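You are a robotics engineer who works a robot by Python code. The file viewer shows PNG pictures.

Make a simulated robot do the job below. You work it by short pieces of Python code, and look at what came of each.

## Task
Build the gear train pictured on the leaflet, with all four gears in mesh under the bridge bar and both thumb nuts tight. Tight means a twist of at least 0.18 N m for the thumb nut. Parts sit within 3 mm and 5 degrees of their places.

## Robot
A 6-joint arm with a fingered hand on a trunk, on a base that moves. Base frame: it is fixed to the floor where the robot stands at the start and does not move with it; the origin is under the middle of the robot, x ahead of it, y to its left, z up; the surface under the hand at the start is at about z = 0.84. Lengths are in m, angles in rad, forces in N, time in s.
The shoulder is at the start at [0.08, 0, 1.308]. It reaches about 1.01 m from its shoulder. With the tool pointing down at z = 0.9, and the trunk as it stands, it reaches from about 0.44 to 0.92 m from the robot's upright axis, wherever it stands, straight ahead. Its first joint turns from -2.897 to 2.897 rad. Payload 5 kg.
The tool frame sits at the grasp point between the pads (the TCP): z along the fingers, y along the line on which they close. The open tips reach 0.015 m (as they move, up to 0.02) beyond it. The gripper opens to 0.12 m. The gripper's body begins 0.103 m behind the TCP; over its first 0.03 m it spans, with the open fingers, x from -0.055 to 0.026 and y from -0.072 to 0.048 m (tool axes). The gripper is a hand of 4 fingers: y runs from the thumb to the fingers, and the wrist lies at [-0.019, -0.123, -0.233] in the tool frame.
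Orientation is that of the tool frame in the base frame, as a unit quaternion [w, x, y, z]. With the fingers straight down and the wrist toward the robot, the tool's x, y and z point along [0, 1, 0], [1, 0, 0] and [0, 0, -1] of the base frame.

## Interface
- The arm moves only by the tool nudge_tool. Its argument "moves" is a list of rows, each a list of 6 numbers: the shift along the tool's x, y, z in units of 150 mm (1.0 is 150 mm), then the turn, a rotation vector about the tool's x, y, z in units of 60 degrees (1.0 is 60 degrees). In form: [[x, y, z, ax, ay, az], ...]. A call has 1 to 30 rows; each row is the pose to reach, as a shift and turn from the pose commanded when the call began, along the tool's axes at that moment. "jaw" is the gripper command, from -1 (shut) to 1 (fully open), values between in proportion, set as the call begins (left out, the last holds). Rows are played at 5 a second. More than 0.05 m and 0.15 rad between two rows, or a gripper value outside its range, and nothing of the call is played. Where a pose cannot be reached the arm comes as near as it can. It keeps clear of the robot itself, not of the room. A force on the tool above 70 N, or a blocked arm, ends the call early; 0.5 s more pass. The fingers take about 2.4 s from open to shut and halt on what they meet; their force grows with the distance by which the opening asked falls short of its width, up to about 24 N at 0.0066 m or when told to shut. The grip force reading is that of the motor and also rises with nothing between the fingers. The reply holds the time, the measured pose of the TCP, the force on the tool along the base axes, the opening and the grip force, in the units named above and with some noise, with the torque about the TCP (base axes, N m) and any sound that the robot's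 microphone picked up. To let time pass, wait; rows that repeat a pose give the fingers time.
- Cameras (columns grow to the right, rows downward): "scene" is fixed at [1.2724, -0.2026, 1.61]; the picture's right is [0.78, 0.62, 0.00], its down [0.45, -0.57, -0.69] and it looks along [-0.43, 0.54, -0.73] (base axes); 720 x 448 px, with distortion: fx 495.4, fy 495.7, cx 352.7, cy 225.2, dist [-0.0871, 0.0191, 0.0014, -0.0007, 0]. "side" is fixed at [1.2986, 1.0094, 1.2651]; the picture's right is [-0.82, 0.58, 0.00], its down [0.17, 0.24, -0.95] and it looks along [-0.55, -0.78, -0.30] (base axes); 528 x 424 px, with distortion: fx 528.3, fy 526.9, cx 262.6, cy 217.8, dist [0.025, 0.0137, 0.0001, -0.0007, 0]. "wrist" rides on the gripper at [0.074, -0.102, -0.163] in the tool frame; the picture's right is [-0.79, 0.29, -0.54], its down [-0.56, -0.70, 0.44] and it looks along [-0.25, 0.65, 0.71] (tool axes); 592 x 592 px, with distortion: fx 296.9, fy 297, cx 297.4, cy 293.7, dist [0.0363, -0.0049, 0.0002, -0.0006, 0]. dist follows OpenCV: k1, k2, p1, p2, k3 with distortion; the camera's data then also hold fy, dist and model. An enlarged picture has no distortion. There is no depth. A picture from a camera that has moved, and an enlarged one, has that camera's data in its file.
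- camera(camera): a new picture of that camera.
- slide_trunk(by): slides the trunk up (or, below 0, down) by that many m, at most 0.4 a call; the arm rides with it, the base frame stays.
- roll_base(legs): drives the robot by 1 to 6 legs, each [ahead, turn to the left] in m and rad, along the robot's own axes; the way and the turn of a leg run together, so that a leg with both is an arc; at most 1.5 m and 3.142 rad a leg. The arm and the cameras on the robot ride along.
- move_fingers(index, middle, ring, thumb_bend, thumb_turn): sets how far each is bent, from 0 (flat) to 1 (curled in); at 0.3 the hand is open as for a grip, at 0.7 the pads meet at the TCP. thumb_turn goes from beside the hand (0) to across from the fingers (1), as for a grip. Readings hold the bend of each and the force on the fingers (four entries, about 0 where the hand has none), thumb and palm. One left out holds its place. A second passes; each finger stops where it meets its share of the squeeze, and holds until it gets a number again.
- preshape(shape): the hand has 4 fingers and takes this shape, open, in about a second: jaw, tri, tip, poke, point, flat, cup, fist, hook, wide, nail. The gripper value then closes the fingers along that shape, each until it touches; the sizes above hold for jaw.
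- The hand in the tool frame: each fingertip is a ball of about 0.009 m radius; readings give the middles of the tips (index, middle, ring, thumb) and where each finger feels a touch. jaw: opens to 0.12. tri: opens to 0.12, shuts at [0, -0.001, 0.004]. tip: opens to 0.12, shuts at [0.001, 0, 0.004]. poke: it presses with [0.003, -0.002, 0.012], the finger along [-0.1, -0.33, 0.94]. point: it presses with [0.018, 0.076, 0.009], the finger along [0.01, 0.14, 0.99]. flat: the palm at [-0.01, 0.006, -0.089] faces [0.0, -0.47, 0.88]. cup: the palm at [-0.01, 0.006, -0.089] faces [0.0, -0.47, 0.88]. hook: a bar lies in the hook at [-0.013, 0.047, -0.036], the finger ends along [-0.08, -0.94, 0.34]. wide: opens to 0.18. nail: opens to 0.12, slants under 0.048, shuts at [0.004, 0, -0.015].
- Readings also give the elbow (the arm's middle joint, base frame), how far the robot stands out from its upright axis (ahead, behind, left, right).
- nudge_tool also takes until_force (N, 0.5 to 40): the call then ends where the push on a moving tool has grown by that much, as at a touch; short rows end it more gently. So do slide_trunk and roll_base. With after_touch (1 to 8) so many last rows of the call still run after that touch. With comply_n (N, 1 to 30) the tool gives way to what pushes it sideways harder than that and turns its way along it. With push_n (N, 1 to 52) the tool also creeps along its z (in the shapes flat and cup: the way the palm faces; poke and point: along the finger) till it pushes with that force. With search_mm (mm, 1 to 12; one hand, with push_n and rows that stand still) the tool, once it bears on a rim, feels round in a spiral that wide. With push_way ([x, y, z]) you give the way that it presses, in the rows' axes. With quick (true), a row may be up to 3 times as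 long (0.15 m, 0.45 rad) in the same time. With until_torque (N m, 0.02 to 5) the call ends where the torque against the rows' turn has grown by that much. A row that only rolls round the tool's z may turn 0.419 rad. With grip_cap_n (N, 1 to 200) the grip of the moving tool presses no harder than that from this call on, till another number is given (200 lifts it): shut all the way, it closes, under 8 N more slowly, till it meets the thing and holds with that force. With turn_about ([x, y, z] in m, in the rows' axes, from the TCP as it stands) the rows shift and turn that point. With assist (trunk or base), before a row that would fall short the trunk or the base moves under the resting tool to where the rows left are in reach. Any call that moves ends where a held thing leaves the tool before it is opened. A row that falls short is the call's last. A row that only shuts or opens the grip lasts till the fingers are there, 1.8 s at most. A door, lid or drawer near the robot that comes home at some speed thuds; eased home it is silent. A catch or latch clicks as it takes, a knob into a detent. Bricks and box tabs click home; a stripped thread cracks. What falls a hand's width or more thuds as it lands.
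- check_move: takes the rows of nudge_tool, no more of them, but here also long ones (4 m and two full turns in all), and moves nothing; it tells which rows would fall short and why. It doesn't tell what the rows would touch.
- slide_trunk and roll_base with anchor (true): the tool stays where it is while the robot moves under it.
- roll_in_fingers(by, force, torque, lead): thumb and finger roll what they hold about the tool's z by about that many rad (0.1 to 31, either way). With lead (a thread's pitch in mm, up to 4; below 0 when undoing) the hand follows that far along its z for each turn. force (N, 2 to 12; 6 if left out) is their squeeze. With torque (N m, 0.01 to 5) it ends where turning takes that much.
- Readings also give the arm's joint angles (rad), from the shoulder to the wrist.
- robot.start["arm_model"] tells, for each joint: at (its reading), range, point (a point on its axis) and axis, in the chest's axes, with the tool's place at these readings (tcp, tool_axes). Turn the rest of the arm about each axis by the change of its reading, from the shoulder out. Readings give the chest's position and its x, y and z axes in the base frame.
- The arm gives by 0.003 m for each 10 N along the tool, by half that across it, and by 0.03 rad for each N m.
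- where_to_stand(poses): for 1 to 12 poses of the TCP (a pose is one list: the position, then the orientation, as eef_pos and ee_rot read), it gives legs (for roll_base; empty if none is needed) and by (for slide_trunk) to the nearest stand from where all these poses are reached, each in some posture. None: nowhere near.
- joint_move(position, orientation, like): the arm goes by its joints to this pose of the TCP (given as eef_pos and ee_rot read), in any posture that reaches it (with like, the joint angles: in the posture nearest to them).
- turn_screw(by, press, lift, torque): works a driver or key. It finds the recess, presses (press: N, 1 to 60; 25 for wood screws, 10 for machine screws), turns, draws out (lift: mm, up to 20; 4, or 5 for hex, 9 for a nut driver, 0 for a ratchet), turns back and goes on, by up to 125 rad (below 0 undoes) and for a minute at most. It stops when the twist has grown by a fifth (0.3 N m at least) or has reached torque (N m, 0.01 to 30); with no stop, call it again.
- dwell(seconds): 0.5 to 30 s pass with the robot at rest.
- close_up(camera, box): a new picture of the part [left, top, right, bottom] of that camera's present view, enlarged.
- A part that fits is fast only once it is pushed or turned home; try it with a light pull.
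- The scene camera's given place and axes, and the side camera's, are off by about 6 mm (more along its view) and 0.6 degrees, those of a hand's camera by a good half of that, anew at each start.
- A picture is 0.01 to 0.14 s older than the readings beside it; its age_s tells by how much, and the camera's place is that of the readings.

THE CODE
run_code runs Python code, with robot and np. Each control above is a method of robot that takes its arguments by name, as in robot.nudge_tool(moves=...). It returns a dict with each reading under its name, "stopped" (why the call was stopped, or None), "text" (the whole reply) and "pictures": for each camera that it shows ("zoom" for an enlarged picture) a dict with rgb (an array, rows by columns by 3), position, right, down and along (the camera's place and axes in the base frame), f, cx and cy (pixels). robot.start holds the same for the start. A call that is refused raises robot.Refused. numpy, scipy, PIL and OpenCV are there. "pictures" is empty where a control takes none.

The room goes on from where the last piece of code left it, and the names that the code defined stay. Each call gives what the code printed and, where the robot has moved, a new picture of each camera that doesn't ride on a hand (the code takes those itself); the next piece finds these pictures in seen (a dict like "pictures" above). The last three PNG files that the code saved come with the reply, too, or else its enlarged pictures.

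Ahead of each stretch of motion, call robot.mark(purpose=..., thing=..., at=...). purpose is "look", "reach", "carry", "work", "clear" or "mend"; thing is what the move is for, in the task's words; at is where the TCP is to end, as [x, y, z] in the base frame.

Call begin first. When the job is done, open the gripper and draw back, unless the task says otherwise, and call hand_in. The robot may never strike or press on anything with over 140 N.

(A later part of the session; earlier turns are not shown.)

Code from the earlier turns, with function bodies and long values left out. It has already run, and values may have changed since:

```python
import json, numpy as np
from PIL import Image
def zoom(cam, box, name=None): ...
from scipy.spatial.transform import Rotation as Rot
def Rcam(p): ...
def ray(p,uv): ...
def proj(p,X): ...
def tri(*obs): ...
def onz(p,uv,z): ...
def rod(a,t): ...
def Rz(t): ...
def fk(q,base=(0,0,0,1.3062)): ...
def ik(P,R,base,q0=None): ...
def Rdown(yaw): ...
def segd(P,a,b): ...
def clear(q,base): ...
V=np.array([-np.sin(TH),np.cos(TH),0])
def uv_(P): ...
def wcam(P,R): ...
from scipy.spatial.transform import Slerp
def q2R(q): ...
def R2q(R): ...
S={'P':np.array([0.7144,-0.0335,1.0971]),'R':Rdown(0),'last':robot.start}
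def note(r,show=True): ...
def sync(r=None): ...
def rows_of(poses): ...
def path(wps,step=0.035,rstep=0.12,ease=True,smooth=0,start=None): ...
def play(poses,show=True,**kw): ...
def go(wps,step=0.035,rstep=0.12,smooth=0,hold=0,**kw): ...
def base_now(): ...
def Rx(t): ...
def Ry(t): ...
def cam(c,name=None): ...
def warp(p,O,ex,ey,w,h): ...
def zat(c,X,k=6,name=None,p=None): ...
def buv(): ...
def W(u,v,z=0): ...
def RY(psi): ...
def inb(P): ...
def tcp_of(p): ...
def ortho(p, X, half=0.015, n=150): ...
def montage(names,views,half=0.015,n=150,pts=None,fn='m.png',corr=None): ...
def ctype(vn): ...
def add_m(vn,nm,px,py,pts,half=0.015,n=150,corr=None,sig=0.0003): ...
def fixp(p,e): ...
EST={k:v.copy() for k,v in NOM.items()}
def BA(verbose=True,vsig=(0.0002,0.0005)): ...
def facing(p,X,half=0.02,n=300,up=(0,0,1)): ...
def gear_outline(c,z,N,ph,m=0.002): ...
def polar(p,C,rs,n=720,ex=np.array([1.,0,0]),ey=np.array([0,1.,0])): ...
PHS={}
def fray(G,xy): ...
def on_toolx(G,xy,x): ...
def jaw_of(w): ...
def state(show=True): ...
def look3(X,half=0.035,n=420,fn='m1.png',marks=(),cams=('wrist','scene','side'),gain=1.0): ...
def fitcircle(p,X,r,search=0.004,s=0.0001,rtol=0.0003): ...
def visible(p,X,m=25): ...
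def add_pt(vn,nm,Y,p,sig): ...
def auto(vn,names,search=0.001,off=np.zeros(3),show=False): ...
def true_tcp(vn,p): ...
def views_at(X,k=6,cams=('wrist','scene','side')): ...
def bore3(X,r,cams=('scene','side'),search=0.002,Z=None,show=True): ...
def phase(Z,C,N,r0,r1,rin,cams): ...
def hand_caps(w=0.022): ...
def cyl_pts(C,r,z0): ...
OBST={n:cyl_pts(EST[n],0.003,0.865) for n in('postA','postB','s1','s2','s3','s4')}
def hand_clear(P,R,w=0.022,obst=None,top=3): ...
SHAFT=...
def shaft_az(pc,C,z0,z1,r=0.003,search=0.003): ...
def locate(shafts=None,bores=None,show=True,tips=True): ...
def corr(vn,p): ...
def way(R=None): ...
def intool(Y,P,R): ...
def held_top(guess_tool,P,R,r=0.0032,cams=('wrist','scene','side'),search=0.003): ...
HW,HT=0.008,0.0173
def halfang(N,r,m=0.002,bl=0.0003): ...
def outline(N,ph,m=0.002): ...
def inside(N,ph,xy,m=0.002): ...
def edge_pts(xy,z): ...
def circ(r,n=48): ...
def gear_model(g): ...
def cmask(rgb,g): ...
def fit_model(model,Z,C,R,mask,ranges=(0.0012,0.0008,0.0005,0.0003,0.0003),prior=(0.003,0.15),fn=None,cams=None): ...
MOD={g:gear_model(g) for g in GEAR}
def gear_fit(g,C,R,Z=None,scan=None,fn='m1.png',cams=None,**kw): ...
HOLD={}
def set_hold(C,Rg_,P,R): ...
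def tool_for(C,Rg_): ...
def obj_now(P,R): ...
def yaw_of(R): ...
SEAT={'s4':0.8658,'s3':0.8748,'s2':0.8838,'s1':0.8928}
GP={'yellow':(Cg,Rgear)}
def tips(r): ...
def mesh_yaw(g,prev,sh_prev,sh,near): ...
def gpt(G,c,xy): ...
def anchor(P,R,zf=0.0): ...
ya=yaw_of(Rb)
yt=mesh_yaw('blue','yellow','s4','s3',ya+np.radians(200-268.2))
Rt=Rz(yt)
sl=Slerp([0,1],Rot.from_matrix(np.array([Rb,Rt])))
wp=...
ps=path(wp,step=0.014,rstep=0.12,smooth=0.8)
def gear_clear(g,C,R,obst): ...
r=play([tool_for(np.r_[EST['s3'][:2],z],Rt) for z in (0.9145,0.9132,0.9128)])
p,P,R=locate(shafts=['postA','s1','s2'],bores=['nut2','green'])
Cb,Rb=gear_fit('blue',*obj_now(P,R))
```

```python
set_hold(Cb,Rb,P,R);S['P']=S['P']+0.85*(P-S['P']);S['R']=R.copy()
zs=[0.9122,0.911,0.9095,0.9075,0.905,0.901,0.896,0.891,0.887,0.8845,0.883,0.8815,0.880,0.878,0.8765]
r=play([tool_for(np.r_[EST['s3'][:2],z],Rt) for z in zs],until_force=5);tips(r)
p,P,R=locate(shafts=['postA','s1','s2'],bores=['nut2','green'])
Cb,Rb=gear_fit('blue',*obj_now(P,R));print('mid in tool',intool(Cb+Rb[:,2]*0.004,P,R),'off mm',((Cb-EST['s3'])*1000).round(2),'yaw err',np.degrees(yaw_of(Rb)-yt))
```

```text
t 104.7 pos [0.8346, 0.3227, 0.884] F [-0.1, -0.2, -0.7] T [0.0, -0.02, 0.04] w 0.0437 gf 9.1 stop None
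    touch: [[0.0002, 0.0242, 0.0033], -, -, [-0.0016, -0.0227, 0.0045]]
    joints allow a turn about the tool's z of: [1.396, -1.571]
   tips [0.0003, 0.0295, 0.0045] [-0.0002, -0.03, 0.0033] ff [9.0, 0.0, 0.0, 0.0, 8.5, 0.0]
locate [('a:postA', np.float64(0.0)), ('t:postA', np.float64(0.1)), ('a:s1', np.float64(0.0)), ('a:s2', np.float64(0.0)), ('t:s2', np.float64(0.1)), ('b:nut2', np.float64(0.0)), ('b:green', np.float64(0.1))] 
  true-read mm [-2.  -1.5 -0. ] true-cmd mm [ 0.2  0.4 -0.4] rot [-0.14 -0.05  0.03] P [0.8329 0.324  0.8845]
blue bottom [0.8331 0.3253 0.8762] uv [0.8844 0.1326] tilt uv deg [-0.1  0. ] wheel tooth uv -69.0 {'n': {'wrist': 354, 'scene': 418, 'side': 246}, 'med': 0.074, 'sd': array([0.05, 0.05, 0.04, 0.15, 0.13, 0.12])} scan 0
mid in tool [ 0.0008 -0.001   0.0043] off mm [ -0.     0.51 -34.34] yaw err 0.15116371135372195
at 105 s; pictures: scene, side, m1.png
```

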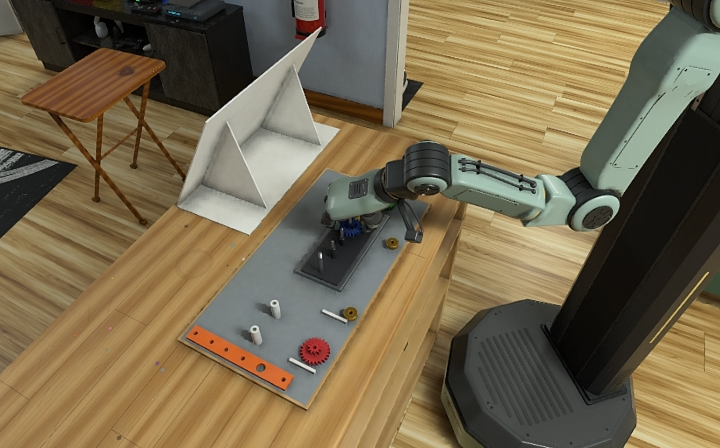

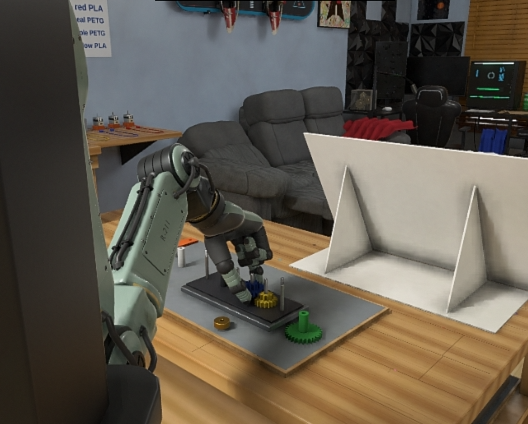

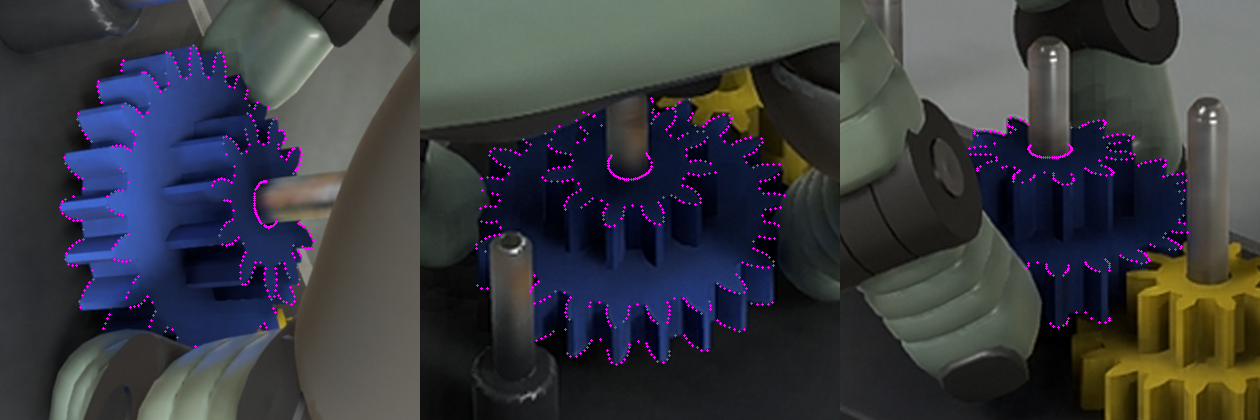

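```python
GP['blue']=(np.r_[EST['s3'][:2],SEAT['s3']],Rz(yaw_of(Rb)))
anchor(P,R,1.0);P0,R0=P.copy(),R.copy()
robot.mark(purpose='clear',thing='blue gear',at=(P0+[0,0,0.075]).tolist())
r=play([(P0,R0),(P0,R0),(P0+[0,0,0.008],R0),(P0+[0,0,0.03],R0),(P0+[0,0,0.055],R0),(P0+[0,0,0.075],R0)],jaw=jaw_of(0.054))
Rg=RY(245.7)@Rx(np.radians(-0.5));NAIL=np.array([0.0037,-0.0022,-0.0062])
Cr=EST['red']-[0,0,HT];Pq=Cr+[0,0,HW]-Rg@NAIL
robot.mark(purpose='reach',thing='red gear',at=Pq.tolist())
note(robot.preshape(shape='nail'),False)
ps=path([(W(0.92,-0.02,0.965),RY(228)@Ry(-0.15)),(Pq+[0,0,0.075],Rg),(Pq+[0,0,0.02],Rg)],step=0.028,rstep=0.11,smooth=1.5)
print(len(ps))
r=play(ps+[ps[-1]],jaw=jaw_of(0.028));tips(r)
STATIC=['nut1','sp1','sp2','red','h1','h2','h3','h4','h5','h6']
p,P,R=locate(shafts=[]);Image.fromarray(p['rgb']).save('w.png')
Cr,Rr=gear_fit('red',Cr,Rz(PHS['red','wheel'][1]),cams=['wrist','scene'],fn='m2.png')
print('wheel top in tool',intool(Cr+[0,0,HW],P,R))
G=look3(EST['red']+[0,0,0.005],half=0.05)
```

```text
t 107.2 pos [0.8348, 0.3217, 0.9611] F [-0.3, -0.5, 0.3] T [0.0, 0.02, -0.02] w 0.0542 gf 0.2 stop None
    joints allow a turn about the tool's z of: [1.222, -1.047]
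14
t 111.6 pos [0.9482, 0.0775, 0.8737] F [-0.9, 0.5, -1.2] T [-0.03, -0.01, -0.02] w 0.0285 gf 0.1 stop None
    joints allow a turn about the tool's z of: [2.443, -1.571]
   tips [0.0037, 0.024, -0.0152] [0.0031, -0.0245, -0.0178] ff [0.0, 0.0, 0.1, 0.0, 0.0, 0.0]
locate [('b:nut1', np.float64(0.0)), ('b:red', np.float64(0.0)), ('b:h6', np.float64(0.0))] 
  true-read mm [ 0.3 -0.6 -0.1] true-cmd mm [-1.7 -2.2  2.8] rot [-0.01  0.03 -0.25] P [0.9468 0.0765 0.8737]
red bottom [0.9527 0.0802 0.8493] uv [ 0.9468 -0.1329] tilt uv deg [-0.1 -0. ] wheel tooth uv -8.2 {'n': {'wrist': 428, 'scene': 559}, 'med': 0.08, 'sd': array([0.05, 0.04, 0.06, 0.18, 0.19, 0.07])} scan 0
wheel top in tool [ 0.005  -0.005   0.0163]
at 112 s; pictures: scene, side, w.png, m2.png, m1.png
```

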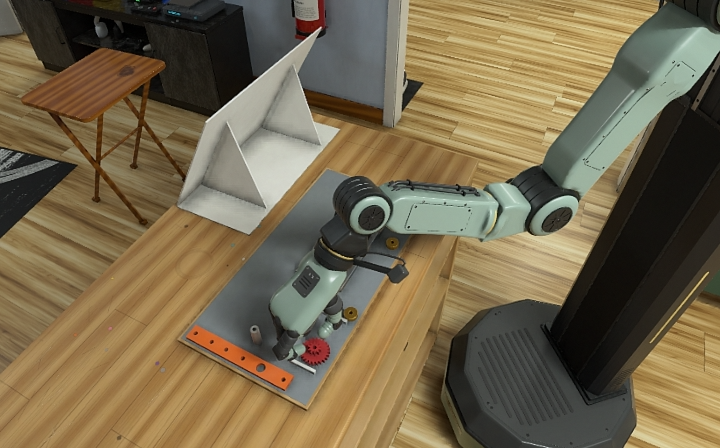

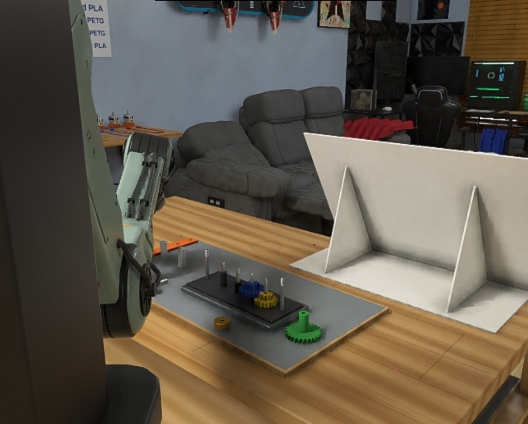

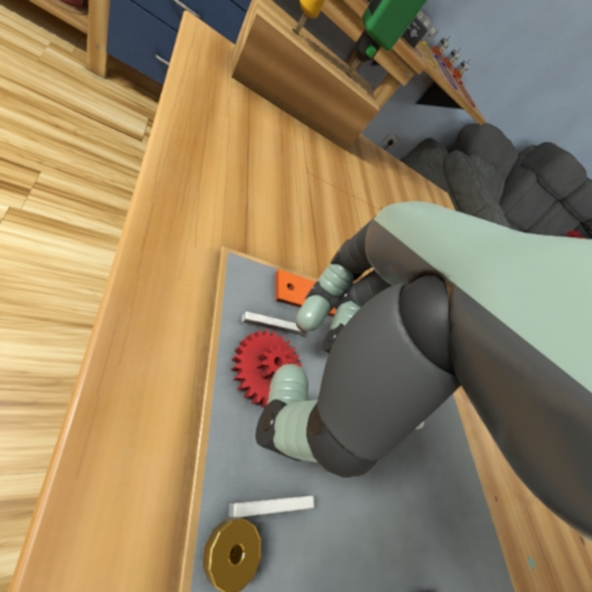

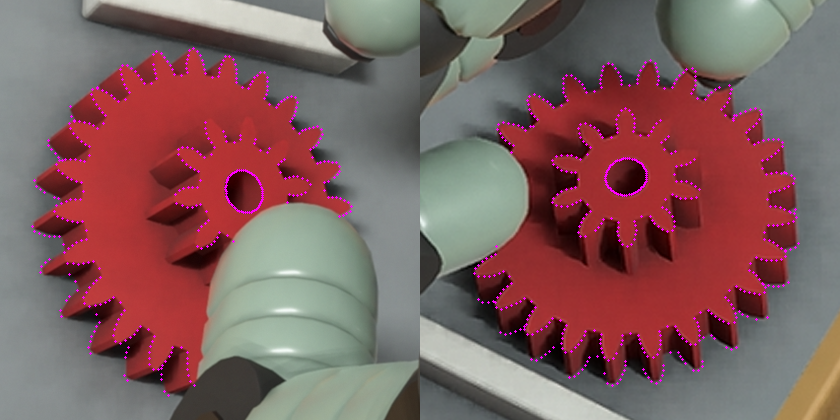

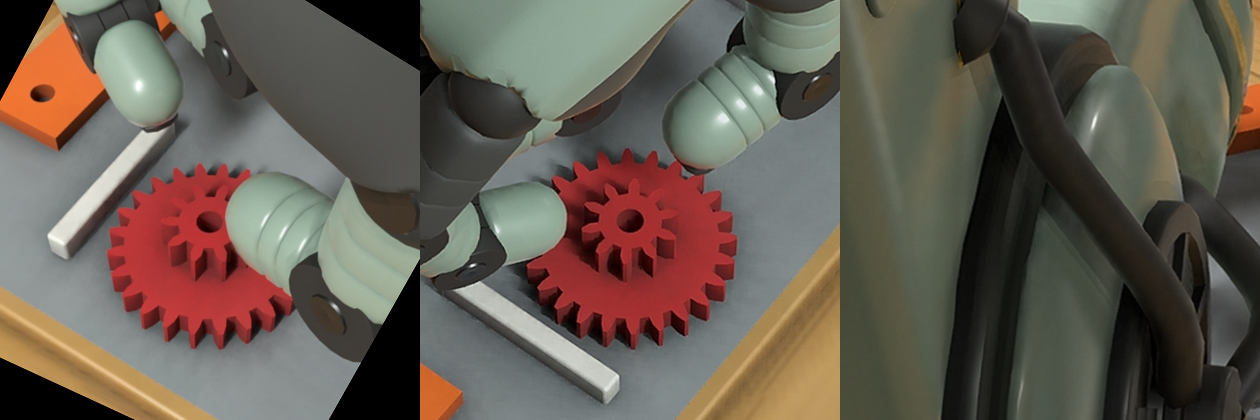

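```python
S['P']=S['P']+np.array([0.8,0.8,0.5])*(P-S['P']);S['R']=R.copy()
r=play([(Pq+[0,0,dz],Rg) for dz in (0.015,0.009,0.005,0.003,0.002)]);tips(r)
p,P,R=locate(shafts=[])
print('wheel top in tool',intool(Cr+[0,0,HW],P,R))
G=look3(EST['red'],half=0.035,cams=('wrist','scene'),n=500)
```

```text
t 112.9 pos [0.9489, 0.0794, 0.8533] F [-0.3, -0.3, 0.5] T [0.0, 0.0, -0.01] w 0.0285 gf 0.1 stop None
    joints allow a turn about the tool's z of: [2.443, -1.571]
   tips [0.0037, 0.024, -0.0152] [0.0031, -0.0245, -0.0178] ff [0.0, 0.0, 0.0, 0.0, 0.0, 0.1]
locate [('b:nut1', np.float64(0.0)), ('b:sp1', np.float64(0.1)), ('b:red', np.float64(0.0)), ('b:h6', np.float64(0.1))] 
  true-read mm [-0.7 -1.3 -0.6] true-cmd mm [ 0.2 -0.1 -0.1] rot [-0.08  0.08 -0.21] P [0.9487 0.0786 0.8528]
wheel top in tool [ 0.0036 -0.0023 -0.0046]
at 113 s; pictures: scene, side, m1.png
```

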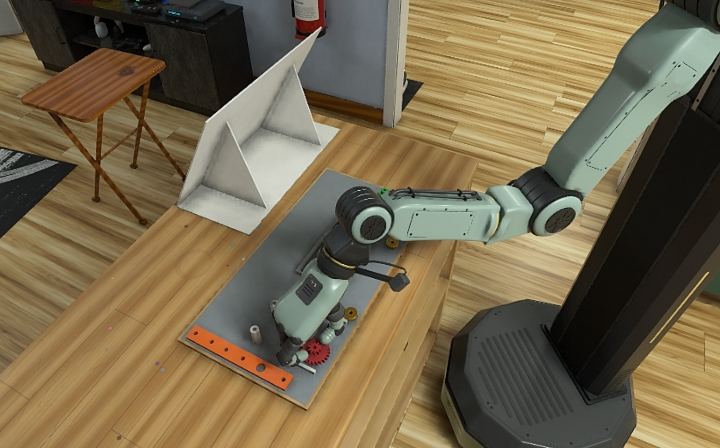

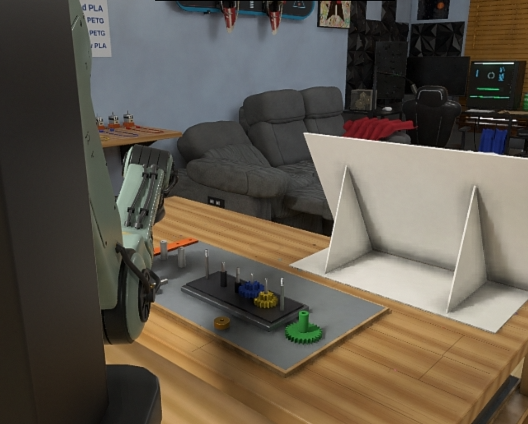

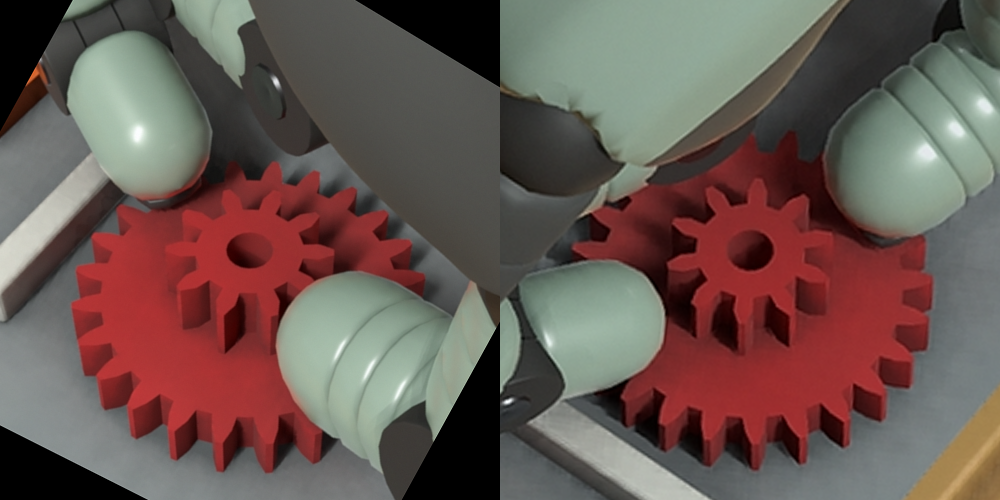

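```python
r=play([(S['P'],S['R'])]*4,push_n=3,push_way=way());tips(r)
p,P,R=locate(shafts=[],show=False);print('wheel top in tool',intool(Cr+[0,0,HW],P,R))
r=play([(S['P'],S['R'])]*5,push_n=3,push_way=way(),jaw=-1,grip_cap_n=9);tips(r)
p,P,R=locate(shafts=[],bores=['nut1','sp1','h6'])
Cr,Rr=gear_fit('red',Cr,Rr,cams=['wrist','scene'],fn='m2.png',ranges=(0.002,0.0012,0.0008,0.0005,0.0003))
print('wheel top in tool',intool(Cr+Rr[:,2]*HW,P,R),'top',intool(Cr+Rr[:,2]*HT,P,R))
G=look3(EST['red'],half=0.035,cams=('wrist','scene'),n=500)
```

```text
t 114.0 pos [0.9503, 0.0793, 0.8509] F [-1.2, -0.8, 3.2] T [-0.04, -0.01, -0.06] w 0.0291 gf 0.2 stop None
    mean force: [-0.31, -0.37, 1.26]
    touch: [[0.0091, 0.0183, -0.0059], -, -, [0.0029, -0.0241, -0.0068]]
    joints allow a turn about the tool's z of: [2.443, -1.571]
   tips [0.0027, 0.0233, -0.015] [0.0031, -0.0245, -0.0178] ff [3.2, 0.0, 0.1, 0.0, 0.4, 0.0]
wheel top in tool [ 0.0036 -0.0021 -0.0071]
t 115.7 pos [0.9504, 0.0791, 0.8506] F [-0.1, -0.2, 3.4] T [0.02, -0.01, -0.02] w 0.0184 gf 8.8 stop None
    mean force: [-0.18, -0.73, 2.84]
    touch: [[0.0037, 0.0101, -0.0092], -, -, [0.0022, -0.0132, -0.0125]]
    joints allow a turn about the tool's z of: [2.443, -1.571]
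   tips [0.004, 0.0171, -0.0162] [0.0027, -0.0199, -0.0169] ff [9.4, 0.1, 0.1, 0.0, 7.5, 0.0]
locate [('b:nut1', np.float64(0.0)), ('b:sp1', np.float64(0.0)), ('b:h6', np.float64(0.1))] 
  true-read mm [ 0.4 -0.8  0.6] true-cmd mm [-1.5 -0.5 -0.5] rot [-0.01  0.    0.05] P [0.9489 0.0786 0.8501]
red bottom [0.9532 0.0807 0.8493] uv [ 0.9474 -0.1324] tilt uv deg [-0.1 -0.1] wheel tooth uv -7.5 {'n': {'wrist': 395, 'scene': 439}, 'med': 0.073, 'sd': array([0.05, 0.05, 0.05, 0.21, 0.15, 0.08])} scan 0
wheel top in tool [ 0.0037 -0.0029 -0.0073] top [ 0.0037 -0.0028 -0.0166]
at 116 s; pictures: scene, side, m2.png, m1.png
```

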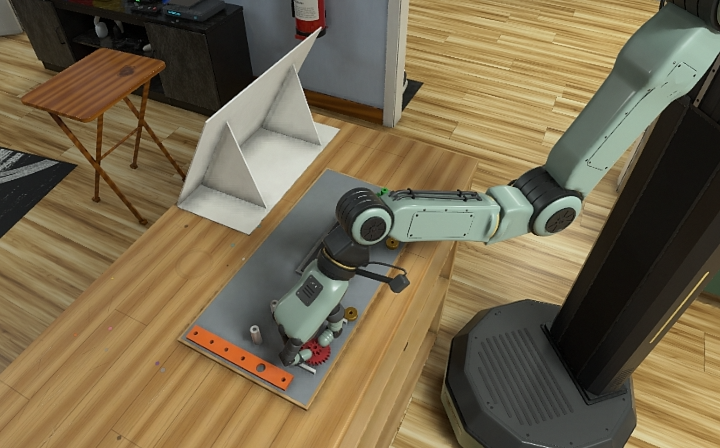

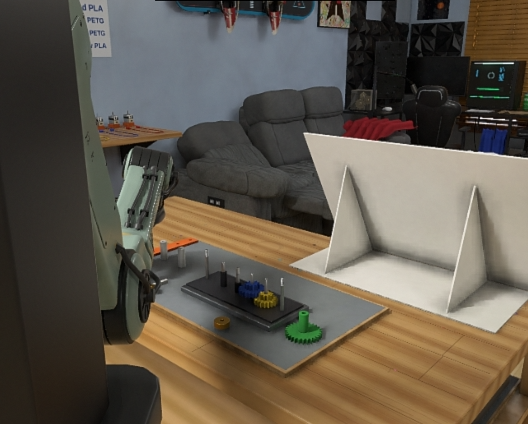

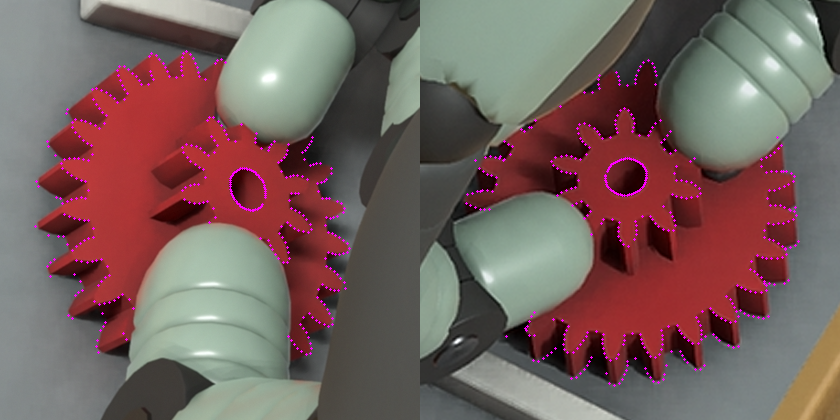

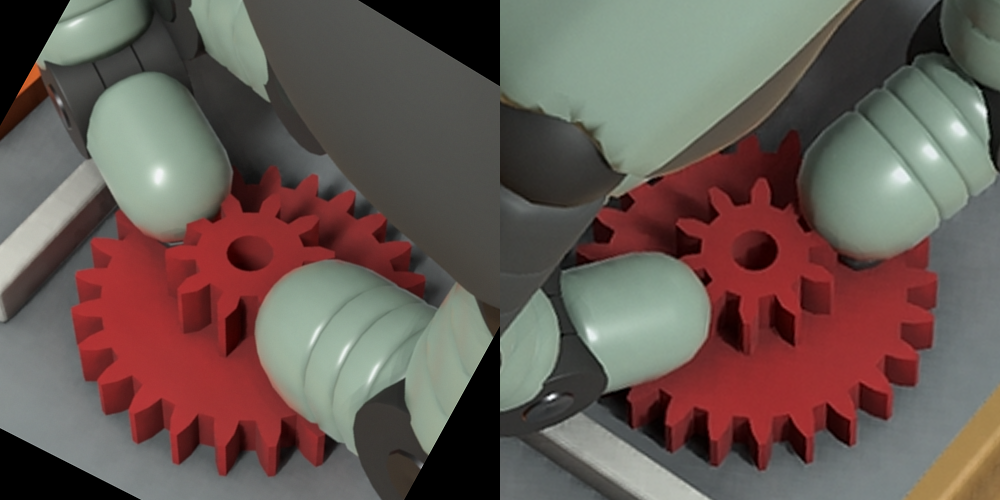

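```python
set_hold(Cr,Rr,P,R);anchor(P,R,1.0)
robot.mark(purpose='carry',thing='red gear',at=[float(EST['s2'][0]),float(EST['s2'][1]),0.885])
Pn,Rn=S['P'].copy(),S['R'].copy()
r=play([(Pn+[0,0,dz],Rn) for dz in (0.003,0.008,0.013,0.016)]);tips(r)
p,P,R=locate(shafts=[],bores=['nut1','sp1','h6'])
Cr,Rr=gear_fit('red',*obj_now(P,R),cams=['wrist','scene'],ranges=(0.002,0.0012,0.0008,0.0005,0.0003))
print('wheel top in tool',intool(Cr+Rr[:,2]*HW,P,R),'top',intool(Cr+Rr[:,2]*HT,P,R))
Zb=views_at(GP['blue'][0]+[0,0,0.01],cams=('side',));Image.fromarray(Zb['side']['rgb']).save('m2.png')
```

```text
t 116.9 pos [0.9502, 0.0789, 0.8657] F [-0.6, 0.2, -0.4] T [-0.01, 0.0, 0.01] w 0.017 gf 7.8 stop None
    touch: [[0.003, 0.01, -0.0107], -, -, [0.003, -0.0129, -0.0141]]
    joints allow a turn about the tool's z of: [2.443, -1.571]
   tips [0.0042, 0.017, -0.0149] [0.0027, -0.0199, -0.0169] ff [5.3, 0.1, 0.0, 0.1, 5.3, 0.0]
locate [('b:nut1', np.float64(0.1)), ('b:h6', np.float64(0.1))] 
  true-read mm [ 0.2 -0.4 -1.9] true-cmd mm [-0.4  0.2 -1.4] rot [ 0.05  0.05 -0.03] P [0.9485 0.0788 0.8646]
red bottom [0.9527 0.0809 0.8627] uv [ 0.9469 -0.1322] tilt uv deg [1.8 0.1] wheel tooth uv -6.9 {'n': {'wrist': 422, 'scene': 468}, 'med': 0.072, 'sd': array([0.05, 0.05, 0.05, 0.2 , 0.15, 0.07])} scan 0
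wheel top in tool [ 0.0039 -0.003  -0.0061] top [ 0.0041 -0.003  -0.0154]
at 117 s; pictures: scene, side, m1.png, m2.png
```

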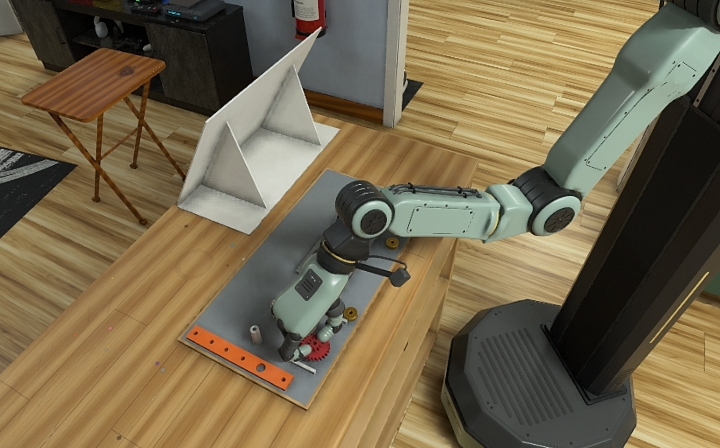

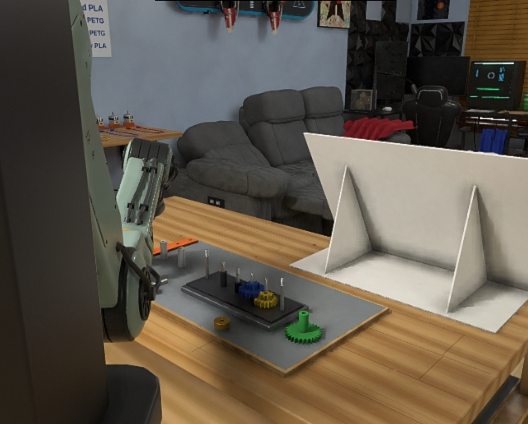

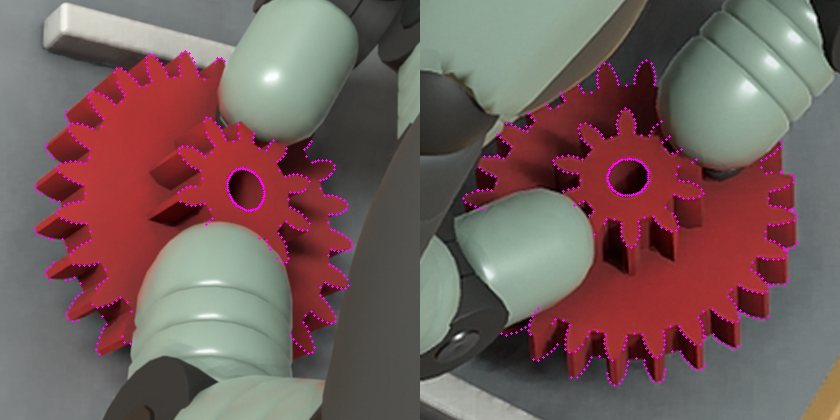

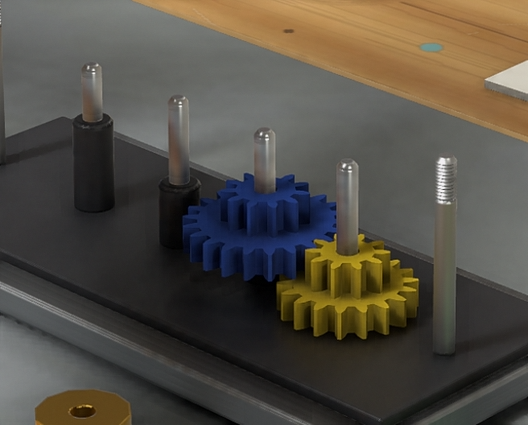

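```python
GP['blue']=gear_fit('blue',*GP['blue'],Z=Zb,fn='m2.png',prior=(0.0003,0.03))
set_hold(Cr,Rr,P,R);anchor(P,R,0.5)
ya=yaw_of(Rr);yt=mesh_yaw('red','blue','s3','s2',ya-np.radians(28));Rt=Rz(yt);print('psi',245.7+np.degrees(yt-ya))
ps=path([tool_for(W(0.94,-0.095,0.868),Rt)],step=0.012,rstep=0.10)
r=play(ps);tips(r)
p,P,R=locate(shafts=[],bores=['nut1','sp1','sp2','h6','h5','h4'])
Cr,Rr=gear_fit('red',*obj_now(P,R),cams=['wrist','scene'],ranges=(0.002,0.0012,0.0008,0.0005,0.0003))
print('wheel top in tool',intool(Cr+Rr[:,2]*HW,P,R),'top',intool(Cr+Rr[:,2]*HT,P,R),'in-hand turn',np.degrees(Rot.from_matrix(R.T@Rr@HOLD['R'].T).as_rotvec()))
```

```text
blue bottom [0.832  0.3239 0.8743] uv [0.8831 0.1315] tilt uv deg [0. 0.] wheel tooth uv -69.2 {'n': {'side': 430}, 'med': 0.003, 'sd': array([1.05, 1.56, 0.85, 0.18, 0.2 , 0.25])} scan 0
psi 221.78724122359435
t 118.5 pos [0.9344, 0.1161, 0.8689] F [-0.5, -0.5, -0.5] T [0.0, 0.0, 0.04] w 0.0162 gf 8.9 stop None
    touch: [[0.0029, 0.0101, -0.01], -, -, [0.0018, -0.0131, -0.0122]]
    joints allow a turn about the tool's z of: [1.92, -2.269]
   tips [0.0051, 0.0156, -0.0139] [0.0027, -0.0199, -0.0169] ff [6.5, 0.0, 0.0, 0.0, 6.6, 0.1]
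locate [('b:nut1', np.float64(0.1)), ('b:h6', np.float64(0.0)), ('b:h5', np.float64(0.0)), ('b:h4', np.float64(0.0))] 
  true-read mm [-0.5 -1.  -0.5] true-cmd mm [-0.3  0.2 -0.4] rot [ 0.02 -0.32  0.28] P [0.9327 0.1155 0.8694]
red bottom [0.9372 0.1163 0.8672] uv [ 0.9397 -0.0943] tilt uv deg [-0.9 -1.5] wheel tooth uv -28.9 {'n': {'wrist': 406, 'scene': 477}, 'med': 0.073, 'sd': array([0.05, 0.05, 0.07, 0.19, 0.16, 0.08])} scan 0
wheel top in tool [ 0.0036 -0.0031 -0.0056] top [ 0.004  -0.0029 -0.0149] in-hand turn [ 1.5314 -0.7715 -1.5753]
at 119 s; pictures: scene, side, m2.png, m1.png
```

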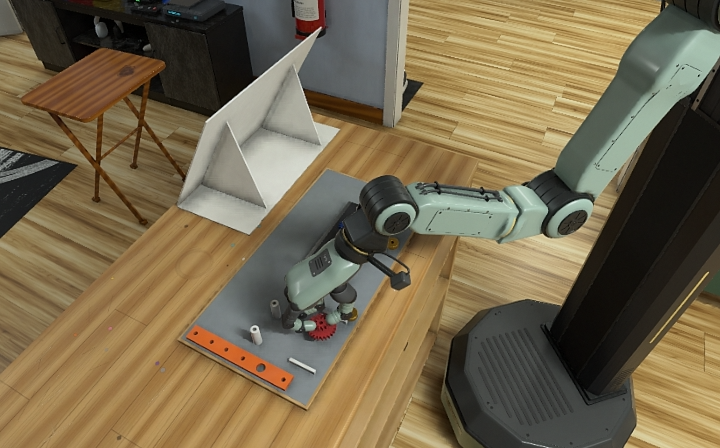

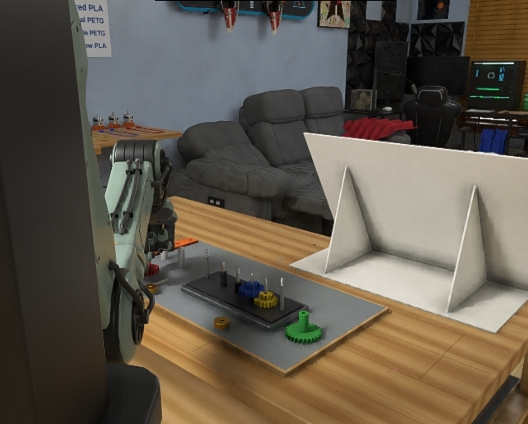

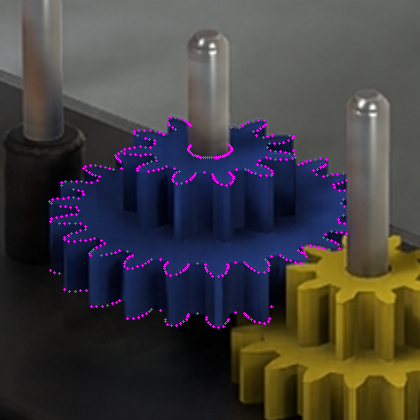

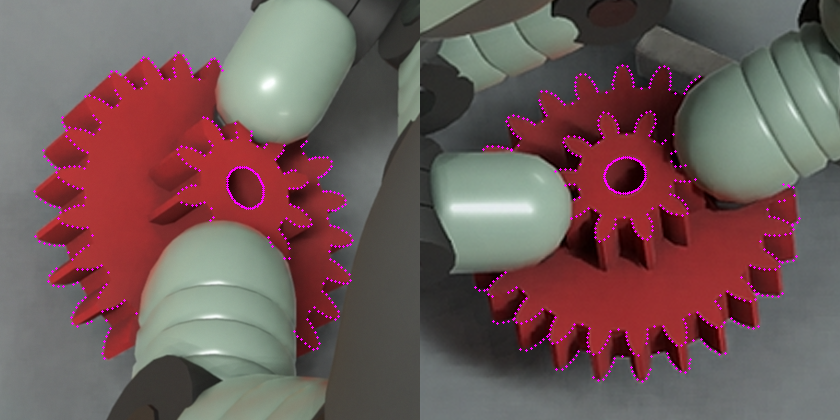

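```python
tip_caps=hand_caps
def nail_caps(w=0.018):
    c=tip_caps(0.046);d=(w-0.033)/2
    c.update({'idx1':([0.004,0.024+d,-0.015],[0.005,0.042+d,-0.020],0.0105),'idx2':([0.005,0.042+d,-0.020],[0.008,0.056+d*0.5,-0.045],0.012),'idx3':([0.008,0.056+d*0.5,-0.045],[0.012,0.035,-0.085],0.012),
    'th1':([0.003,-0.0275-d,-0.0174],[0.003,-0.05-d,-0.027],0.012),'th2':([0.003,-0.05-d,-0.027],[0.002,-0.052-d*0.4,-0.06],0.014)});return c
hand_caps=nail_caps
set_hold(Cr,Rr,P,R);anchor(P,R,0.5)
wp=[tool_for(W(0.945,-0.04,0.905),Rt),tool_for(W(0.935,0.06,0.928),Rt),tool_for(np.r_[EST['s2'][:2],0.924],Rt),tool_for(np.r_[EST['s2'][:2],0.9142],Rt)]
ps=path(wp,step=0.026,smooth=1.0);ps=ps[:-1]+[tool_for(np.r_[EST['s2'][:2],0.9165],Rt),ps[-1]]
print(len(ps),min(hand_clear(P_,R_,0.018)[0] for P_,R_ in ps),min(gear_clear('red',*obj_now(*a),['postA','s1','s2','s3']) for a in ps),hand_clear(*tool_for(np.r_[EST['s2'][:2],SEAT['s2']],Rt),0.028,top=4))
r=play(ps);tips(r)
SHAFT['s3']=(0.897,0.908)
p,P,R=locate(shafts=['postA','s1'],bores=['sp1','sp2','nut1','nut2','h1','h2','h3','h4'])
Cr,Rr=gear_fit('red',*obj_now(P,R),ranges=(0.002,0.0012,0.0008,0.0005,0.0003))
print('top in tool',intool(Cr+Rr[:,2]*HT,P,R),'in-hand turn',np.degrees(Rot.from_matrix(R.T@Rr@HOLD['R'].T).as_rotvec()),'off mm',((Cr-EST['s2'])*1000).round(2),'yaw err',np.degrees(yaw_of(Rr)-yt))
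```

```text
12 (np.float64(15.3), 's2', 'th1') (np.float64(7.7), 's3') [(np.float64(5.5), 's2', 'mid1'), (np.float64(7.2), 's2', 'th1'), (np.float64(7.6), 's2', 'mid2'), (np.float64(8.6), 's2', 'mid0')]
t 121.4 pos [0.8375, 0.2908, 0.9154] F [0.3, -0.6, -0.5] T [0.01, 0.01, -0.03] w 0.0162 gf 8.8 stop None
    touch: [[0.0029, 0.0096, -0.0087], -, -, [0.0014, -0.0132, -0.012]]
    joints allow a turn about the tool's z of: [1.571, -1.222]
   tips [0.0051, 0.0156, -0.0139] [0.0027, -0.0199, -0.0169] ff [6.4, 0.0, 0.0, 0.1, 6.7, 0.0]
locate [('a:postA', np.float64(0.0)), ('t:postA', np.float64(0.0)), ('a:s1', np.float64(0.1)), ('t:s1', np.float64(0.1)), ('b:sp1', np.float64(0.0)), ('b:sp2', np.float64(0.0)), ('b:nut1', np.float64(0.0)), ('b:nut2', np.float64(0.1)), ('b:h1', np.float64(0.1)), ('b:h2', np.float64(0.0)), ('b:h3', np.float64(0.0)), ('b:h4', np.float64(0.0))] 
  true-read mm [ 0.1 -0.3  0.2] true-cmd mm [ 0.6  0.2 -0.4] rot [-0.05  0.14  0.13] P [0.8358 0.2902 0.9161]
red bottom [0.8402 0.2908 0.9136] uv [0.8838 0.0974] tilt uv deg [ 0.6 -0.5] wheel tooth uv -30.6 {'n': {'wrist': 384, 'scene': 452, 'side': 257}, 'med': 0.072, 'sd': array([0.04, 0.04, 0.03, 0.13, 0.1 , 0.08])} scan 0
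top in tool [ 0.004  -0.0028 -0.0148] in-hand turn [ 0.0197 -0.7162 -0.0496] off mm [0.42 0.36 2.9 ] yaw err 0.16916417635329165
at 121 s; pictures: scene, side, m1.png
```

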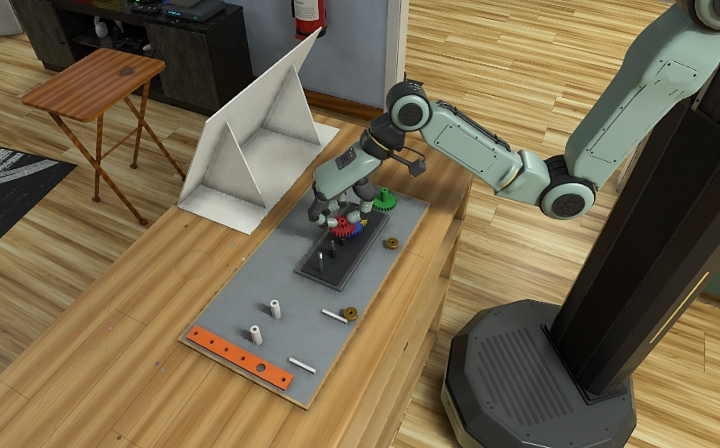

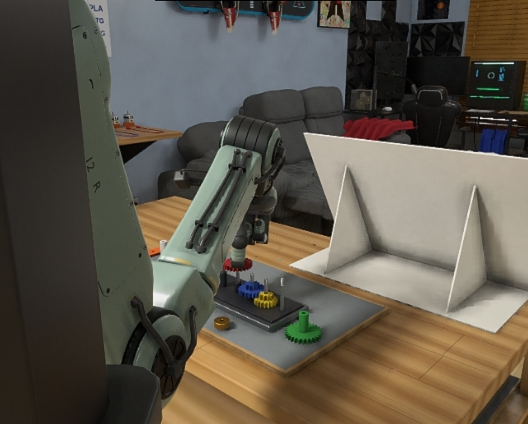

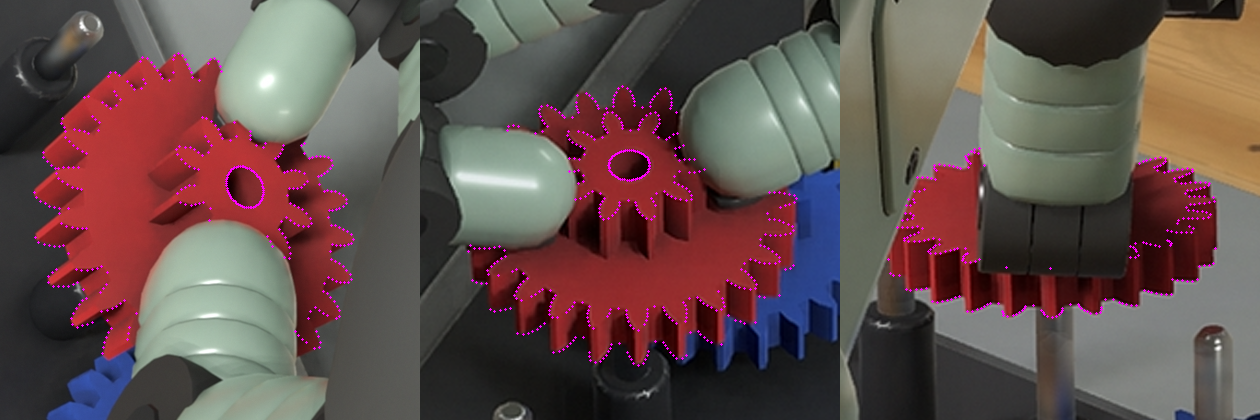

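```python
set_hold(Cr,Rr,P,R);S['P']=S['P']+0.85*(P-S['P']);S['R']=R.copy()
zs=[0.9122,0.9105,0.9085,0.906,0.902,0.898,0.895,0.893,0.8915,0.890,0.888,0.886,0.8845]
r=play([tool_for(np.r_[EST['s2'][:2],z],Rt) for z in zs],until_force=5);tips(r)
p,P,R=locate(shafts=['postA','s1'],bores=['sp1','sp2','nut1','nut2','h1','h2','h3','h4'])
Cr,Rr=gear_fit('red',*obj_now(P,R))
print('top in tool',intool(Cr+Rr[:,2]*HT,P,R),'off mm',((Cr-EST['s2'])*1000).round(2),'yaw err',np.degrees(yaw_of(Rr)-yt))
```

```text
t 124.5 pos [0.8365, 0.2892, 0.8872] F [0.8, 0.9, 0.0] T [0.0, 0.02, -0.02] w 0.0162 gf 4.7 stop None
    touch: [[0.0041, 0.0104, -0.0115], -, -, [0.0028, -0.0129, -0.0121]]
    joints allow a turn about the tool's z of: [1.745, -1.396]
   tips [0.0037, 0.0167, -0.0154] [0.0035, -0.0201, -0.0158] ff [3.6, 0.0, 0.0, 0.1, 5.5, 0.0]
locate [('a:postA', np.float64(0.0)), ('t:postA', np.float64(0.0)), ('a:s1', np.float64(0.1)), ('t:s1', np.float64(0.2)), ('b:sp1', np.float64(0.1)), ('b:sp2', np.float64(0.1)), ('b:nut1', np.float64(0.0)), ('b:nut2', np.float64(0.1)), ('b:h1', np.float64(0.1)), ('b:h2', np.float64(0.0)), ('b:h3', np.float64(0.0)), ('b:h4', np.float64(0.0))] 
  true-read mm [-0.3 -0.1  0.5] true-cmd mm [-0.3 -0.4 -0.1] rot [0.   0.36 0.17] P [0.8351 0.2895 0.8868]
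red bottom [0.8396 0.29   0.8841] uv [0.883  0.0968] tilt uv deg [1.1 0. ] wheel tooth uv -31.9 {'n': {'wrist': 369, 'scene': 418, 'side': 233}, 'med': 0.072, 'sd': array([0.04, 0.04, 0.04, 0.13, 0.1 , 0.07])} scan 0
top in tool [ 0.0042 -0.0031 -0.0144] off mm [ -0.19  -0.41 -26.64] yaw err -1.1633737621526783
at 124 s; pictures: scene, side, m1.png
```

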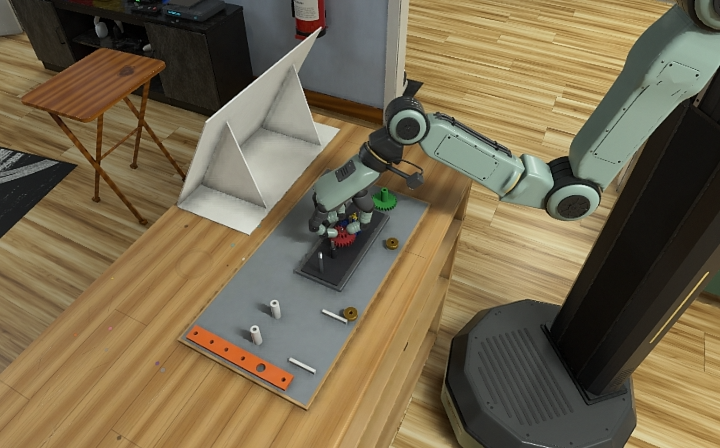

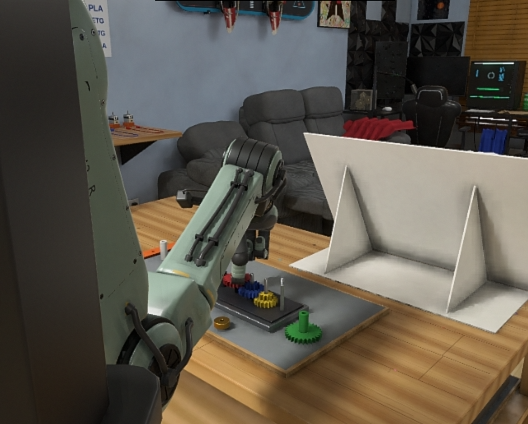

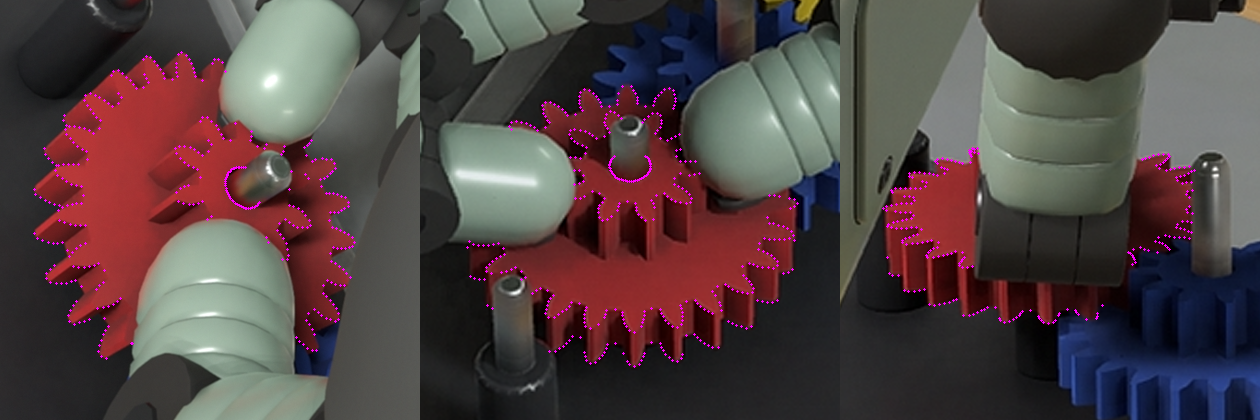

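```python
GP['red']=(np.r_[EST['s2'][:2],SEAT['s2']],Rz(yaw_of(Rr)))
anchor(P,R,1.0);P0,R0=P.copy(),R.copy()
robot.mark(purpose='clear',thing='red gear',at=(P0+[0,0,0.07]).tolist())
r=play([(P0,R0),(P0+[0,0,0.001],R0),(P0+[0,0,0.008],R0),(P0+[0,0,0.03],R0),(P0+[0,0,0.055],R0),(P0+[0,0,0.07],R0)],jaw=jaw_of(0.029))
hand_caps=tip_caps
Rg=RY(198)@Rx(np.radians(-1.5));PINCH=np.array([0.001,-0.0018,0.0042])
hub=EST['green']-[0,0,0.010];Pq=hub-Rg@PINCH
robot.mark(purpose='reach',thing='green gear',at=Pq.tolist())
note(robot.preshape(shape='tip'),False)
ps=path([(Pq+[0,0,0.075],Rg),(Pq+[0,0,0.024],Rg)],step=0.021,rstep=0.11,smooth=1.5)
print(len(ps),min(hand_clear(P_,R_,0.06)[0] for P_,R_ in ps))
r=play(ps+[ps[-1]],jaw=jaw_of(0.026));tips(r)
SHAFT['s2']=(0.903,0.909)
p,P,R=locate(shafts=['postA','s1','s3','s4','postB'],bores=['green','nut2','nut1','sp1']);Image.fromarray(p['rgb']).save('w.png')
Cg,Rgear=gear_fit('green',EST['green']-[0,0,0.0377],Rz(PHS['green','wheel'][1]),fn='m2.png')
print('hub in tool',intool(hub,P,R))
GP['red']=gear_fit('red',*GP['red'],prior=(0.0005,0.05),fn='m1.png')
```

```text
t 127.0 pos [0.8357, 0.2905, 0.955] F [-0.4, 0.2, 0.2] T [0.02, 0.01, 0.02] w 0.0285 gf 0.1 stop None
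    joints allow a turn about the tool's z of: [1.396, -1.047]
12 (np.float64(28.2), 'postB', 'idx1')
t 130.9 pos [0.8242, 0.4514, 0.9064] F [0.3, -0.8, 0.1] T [-0.03, 0.01, 0.0] w 0.0259 gf 0.0 stop None
    joints allow a turn about the tool's z of: [1.396, -1.222]
   tips [0.0014, 0.0217, 0.0051] [0.0007, -0.0235, 0.0023] ff [0.1, 0.0, 0.1, 0.0, 0.1, 0.0]
locate [('a:postA', np.float64(0.0)), ('a:s1', np.float64(0.0)), ('t:s1', np.float64(0.2)), ('a:s3', np.float64(0.2)), ('t:s3', np.float64(0.1)), ('a:s4', np.float64(0.0)), ('t:s4', np.float64(0.2)), ('a:postB', np.float64(0.2)), ('b:green', np.float64(0.1)), ('b:nut2', np.float64(0.0))] 
  true-read mm [-0.4  0.5  1.1] true-cmd mm [0.  0.5 1.6] rot [-0.18 -0.37 -0.24] P [0.8227 0.4529 0.9067]
green bottom [0.8248 0.4524 0.8487] uv [0.9045 0.2585] tilt uv deg [-0. -0.] wheel tooth uv -16.4 {'n': {'wrist': 362, 'scene': 502, 'side': 421}, 'med': 0.087, 'sd': array([0.04, 0.04, 0.03, 0.08, 0.07, 0.06])} scan 0
hub in tool [ 0.0012 -0.0021  0.0298]
red bottom [0.8396 0.2902 0.884 ] uv [0.883  0.0969] tilt uv deg [0. 0.] wheel tooth uv -31.7 {'n': {'wrist': 517, 'scene': 554, 'side': 0}, 'med': 0.08, 'sd': array([0.03, 0.03, 0.03, 0.12, 0.09, 0.06])} scan 0
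at 131 s; pictures: scene, side, w.png, m2.png, m1.png
```

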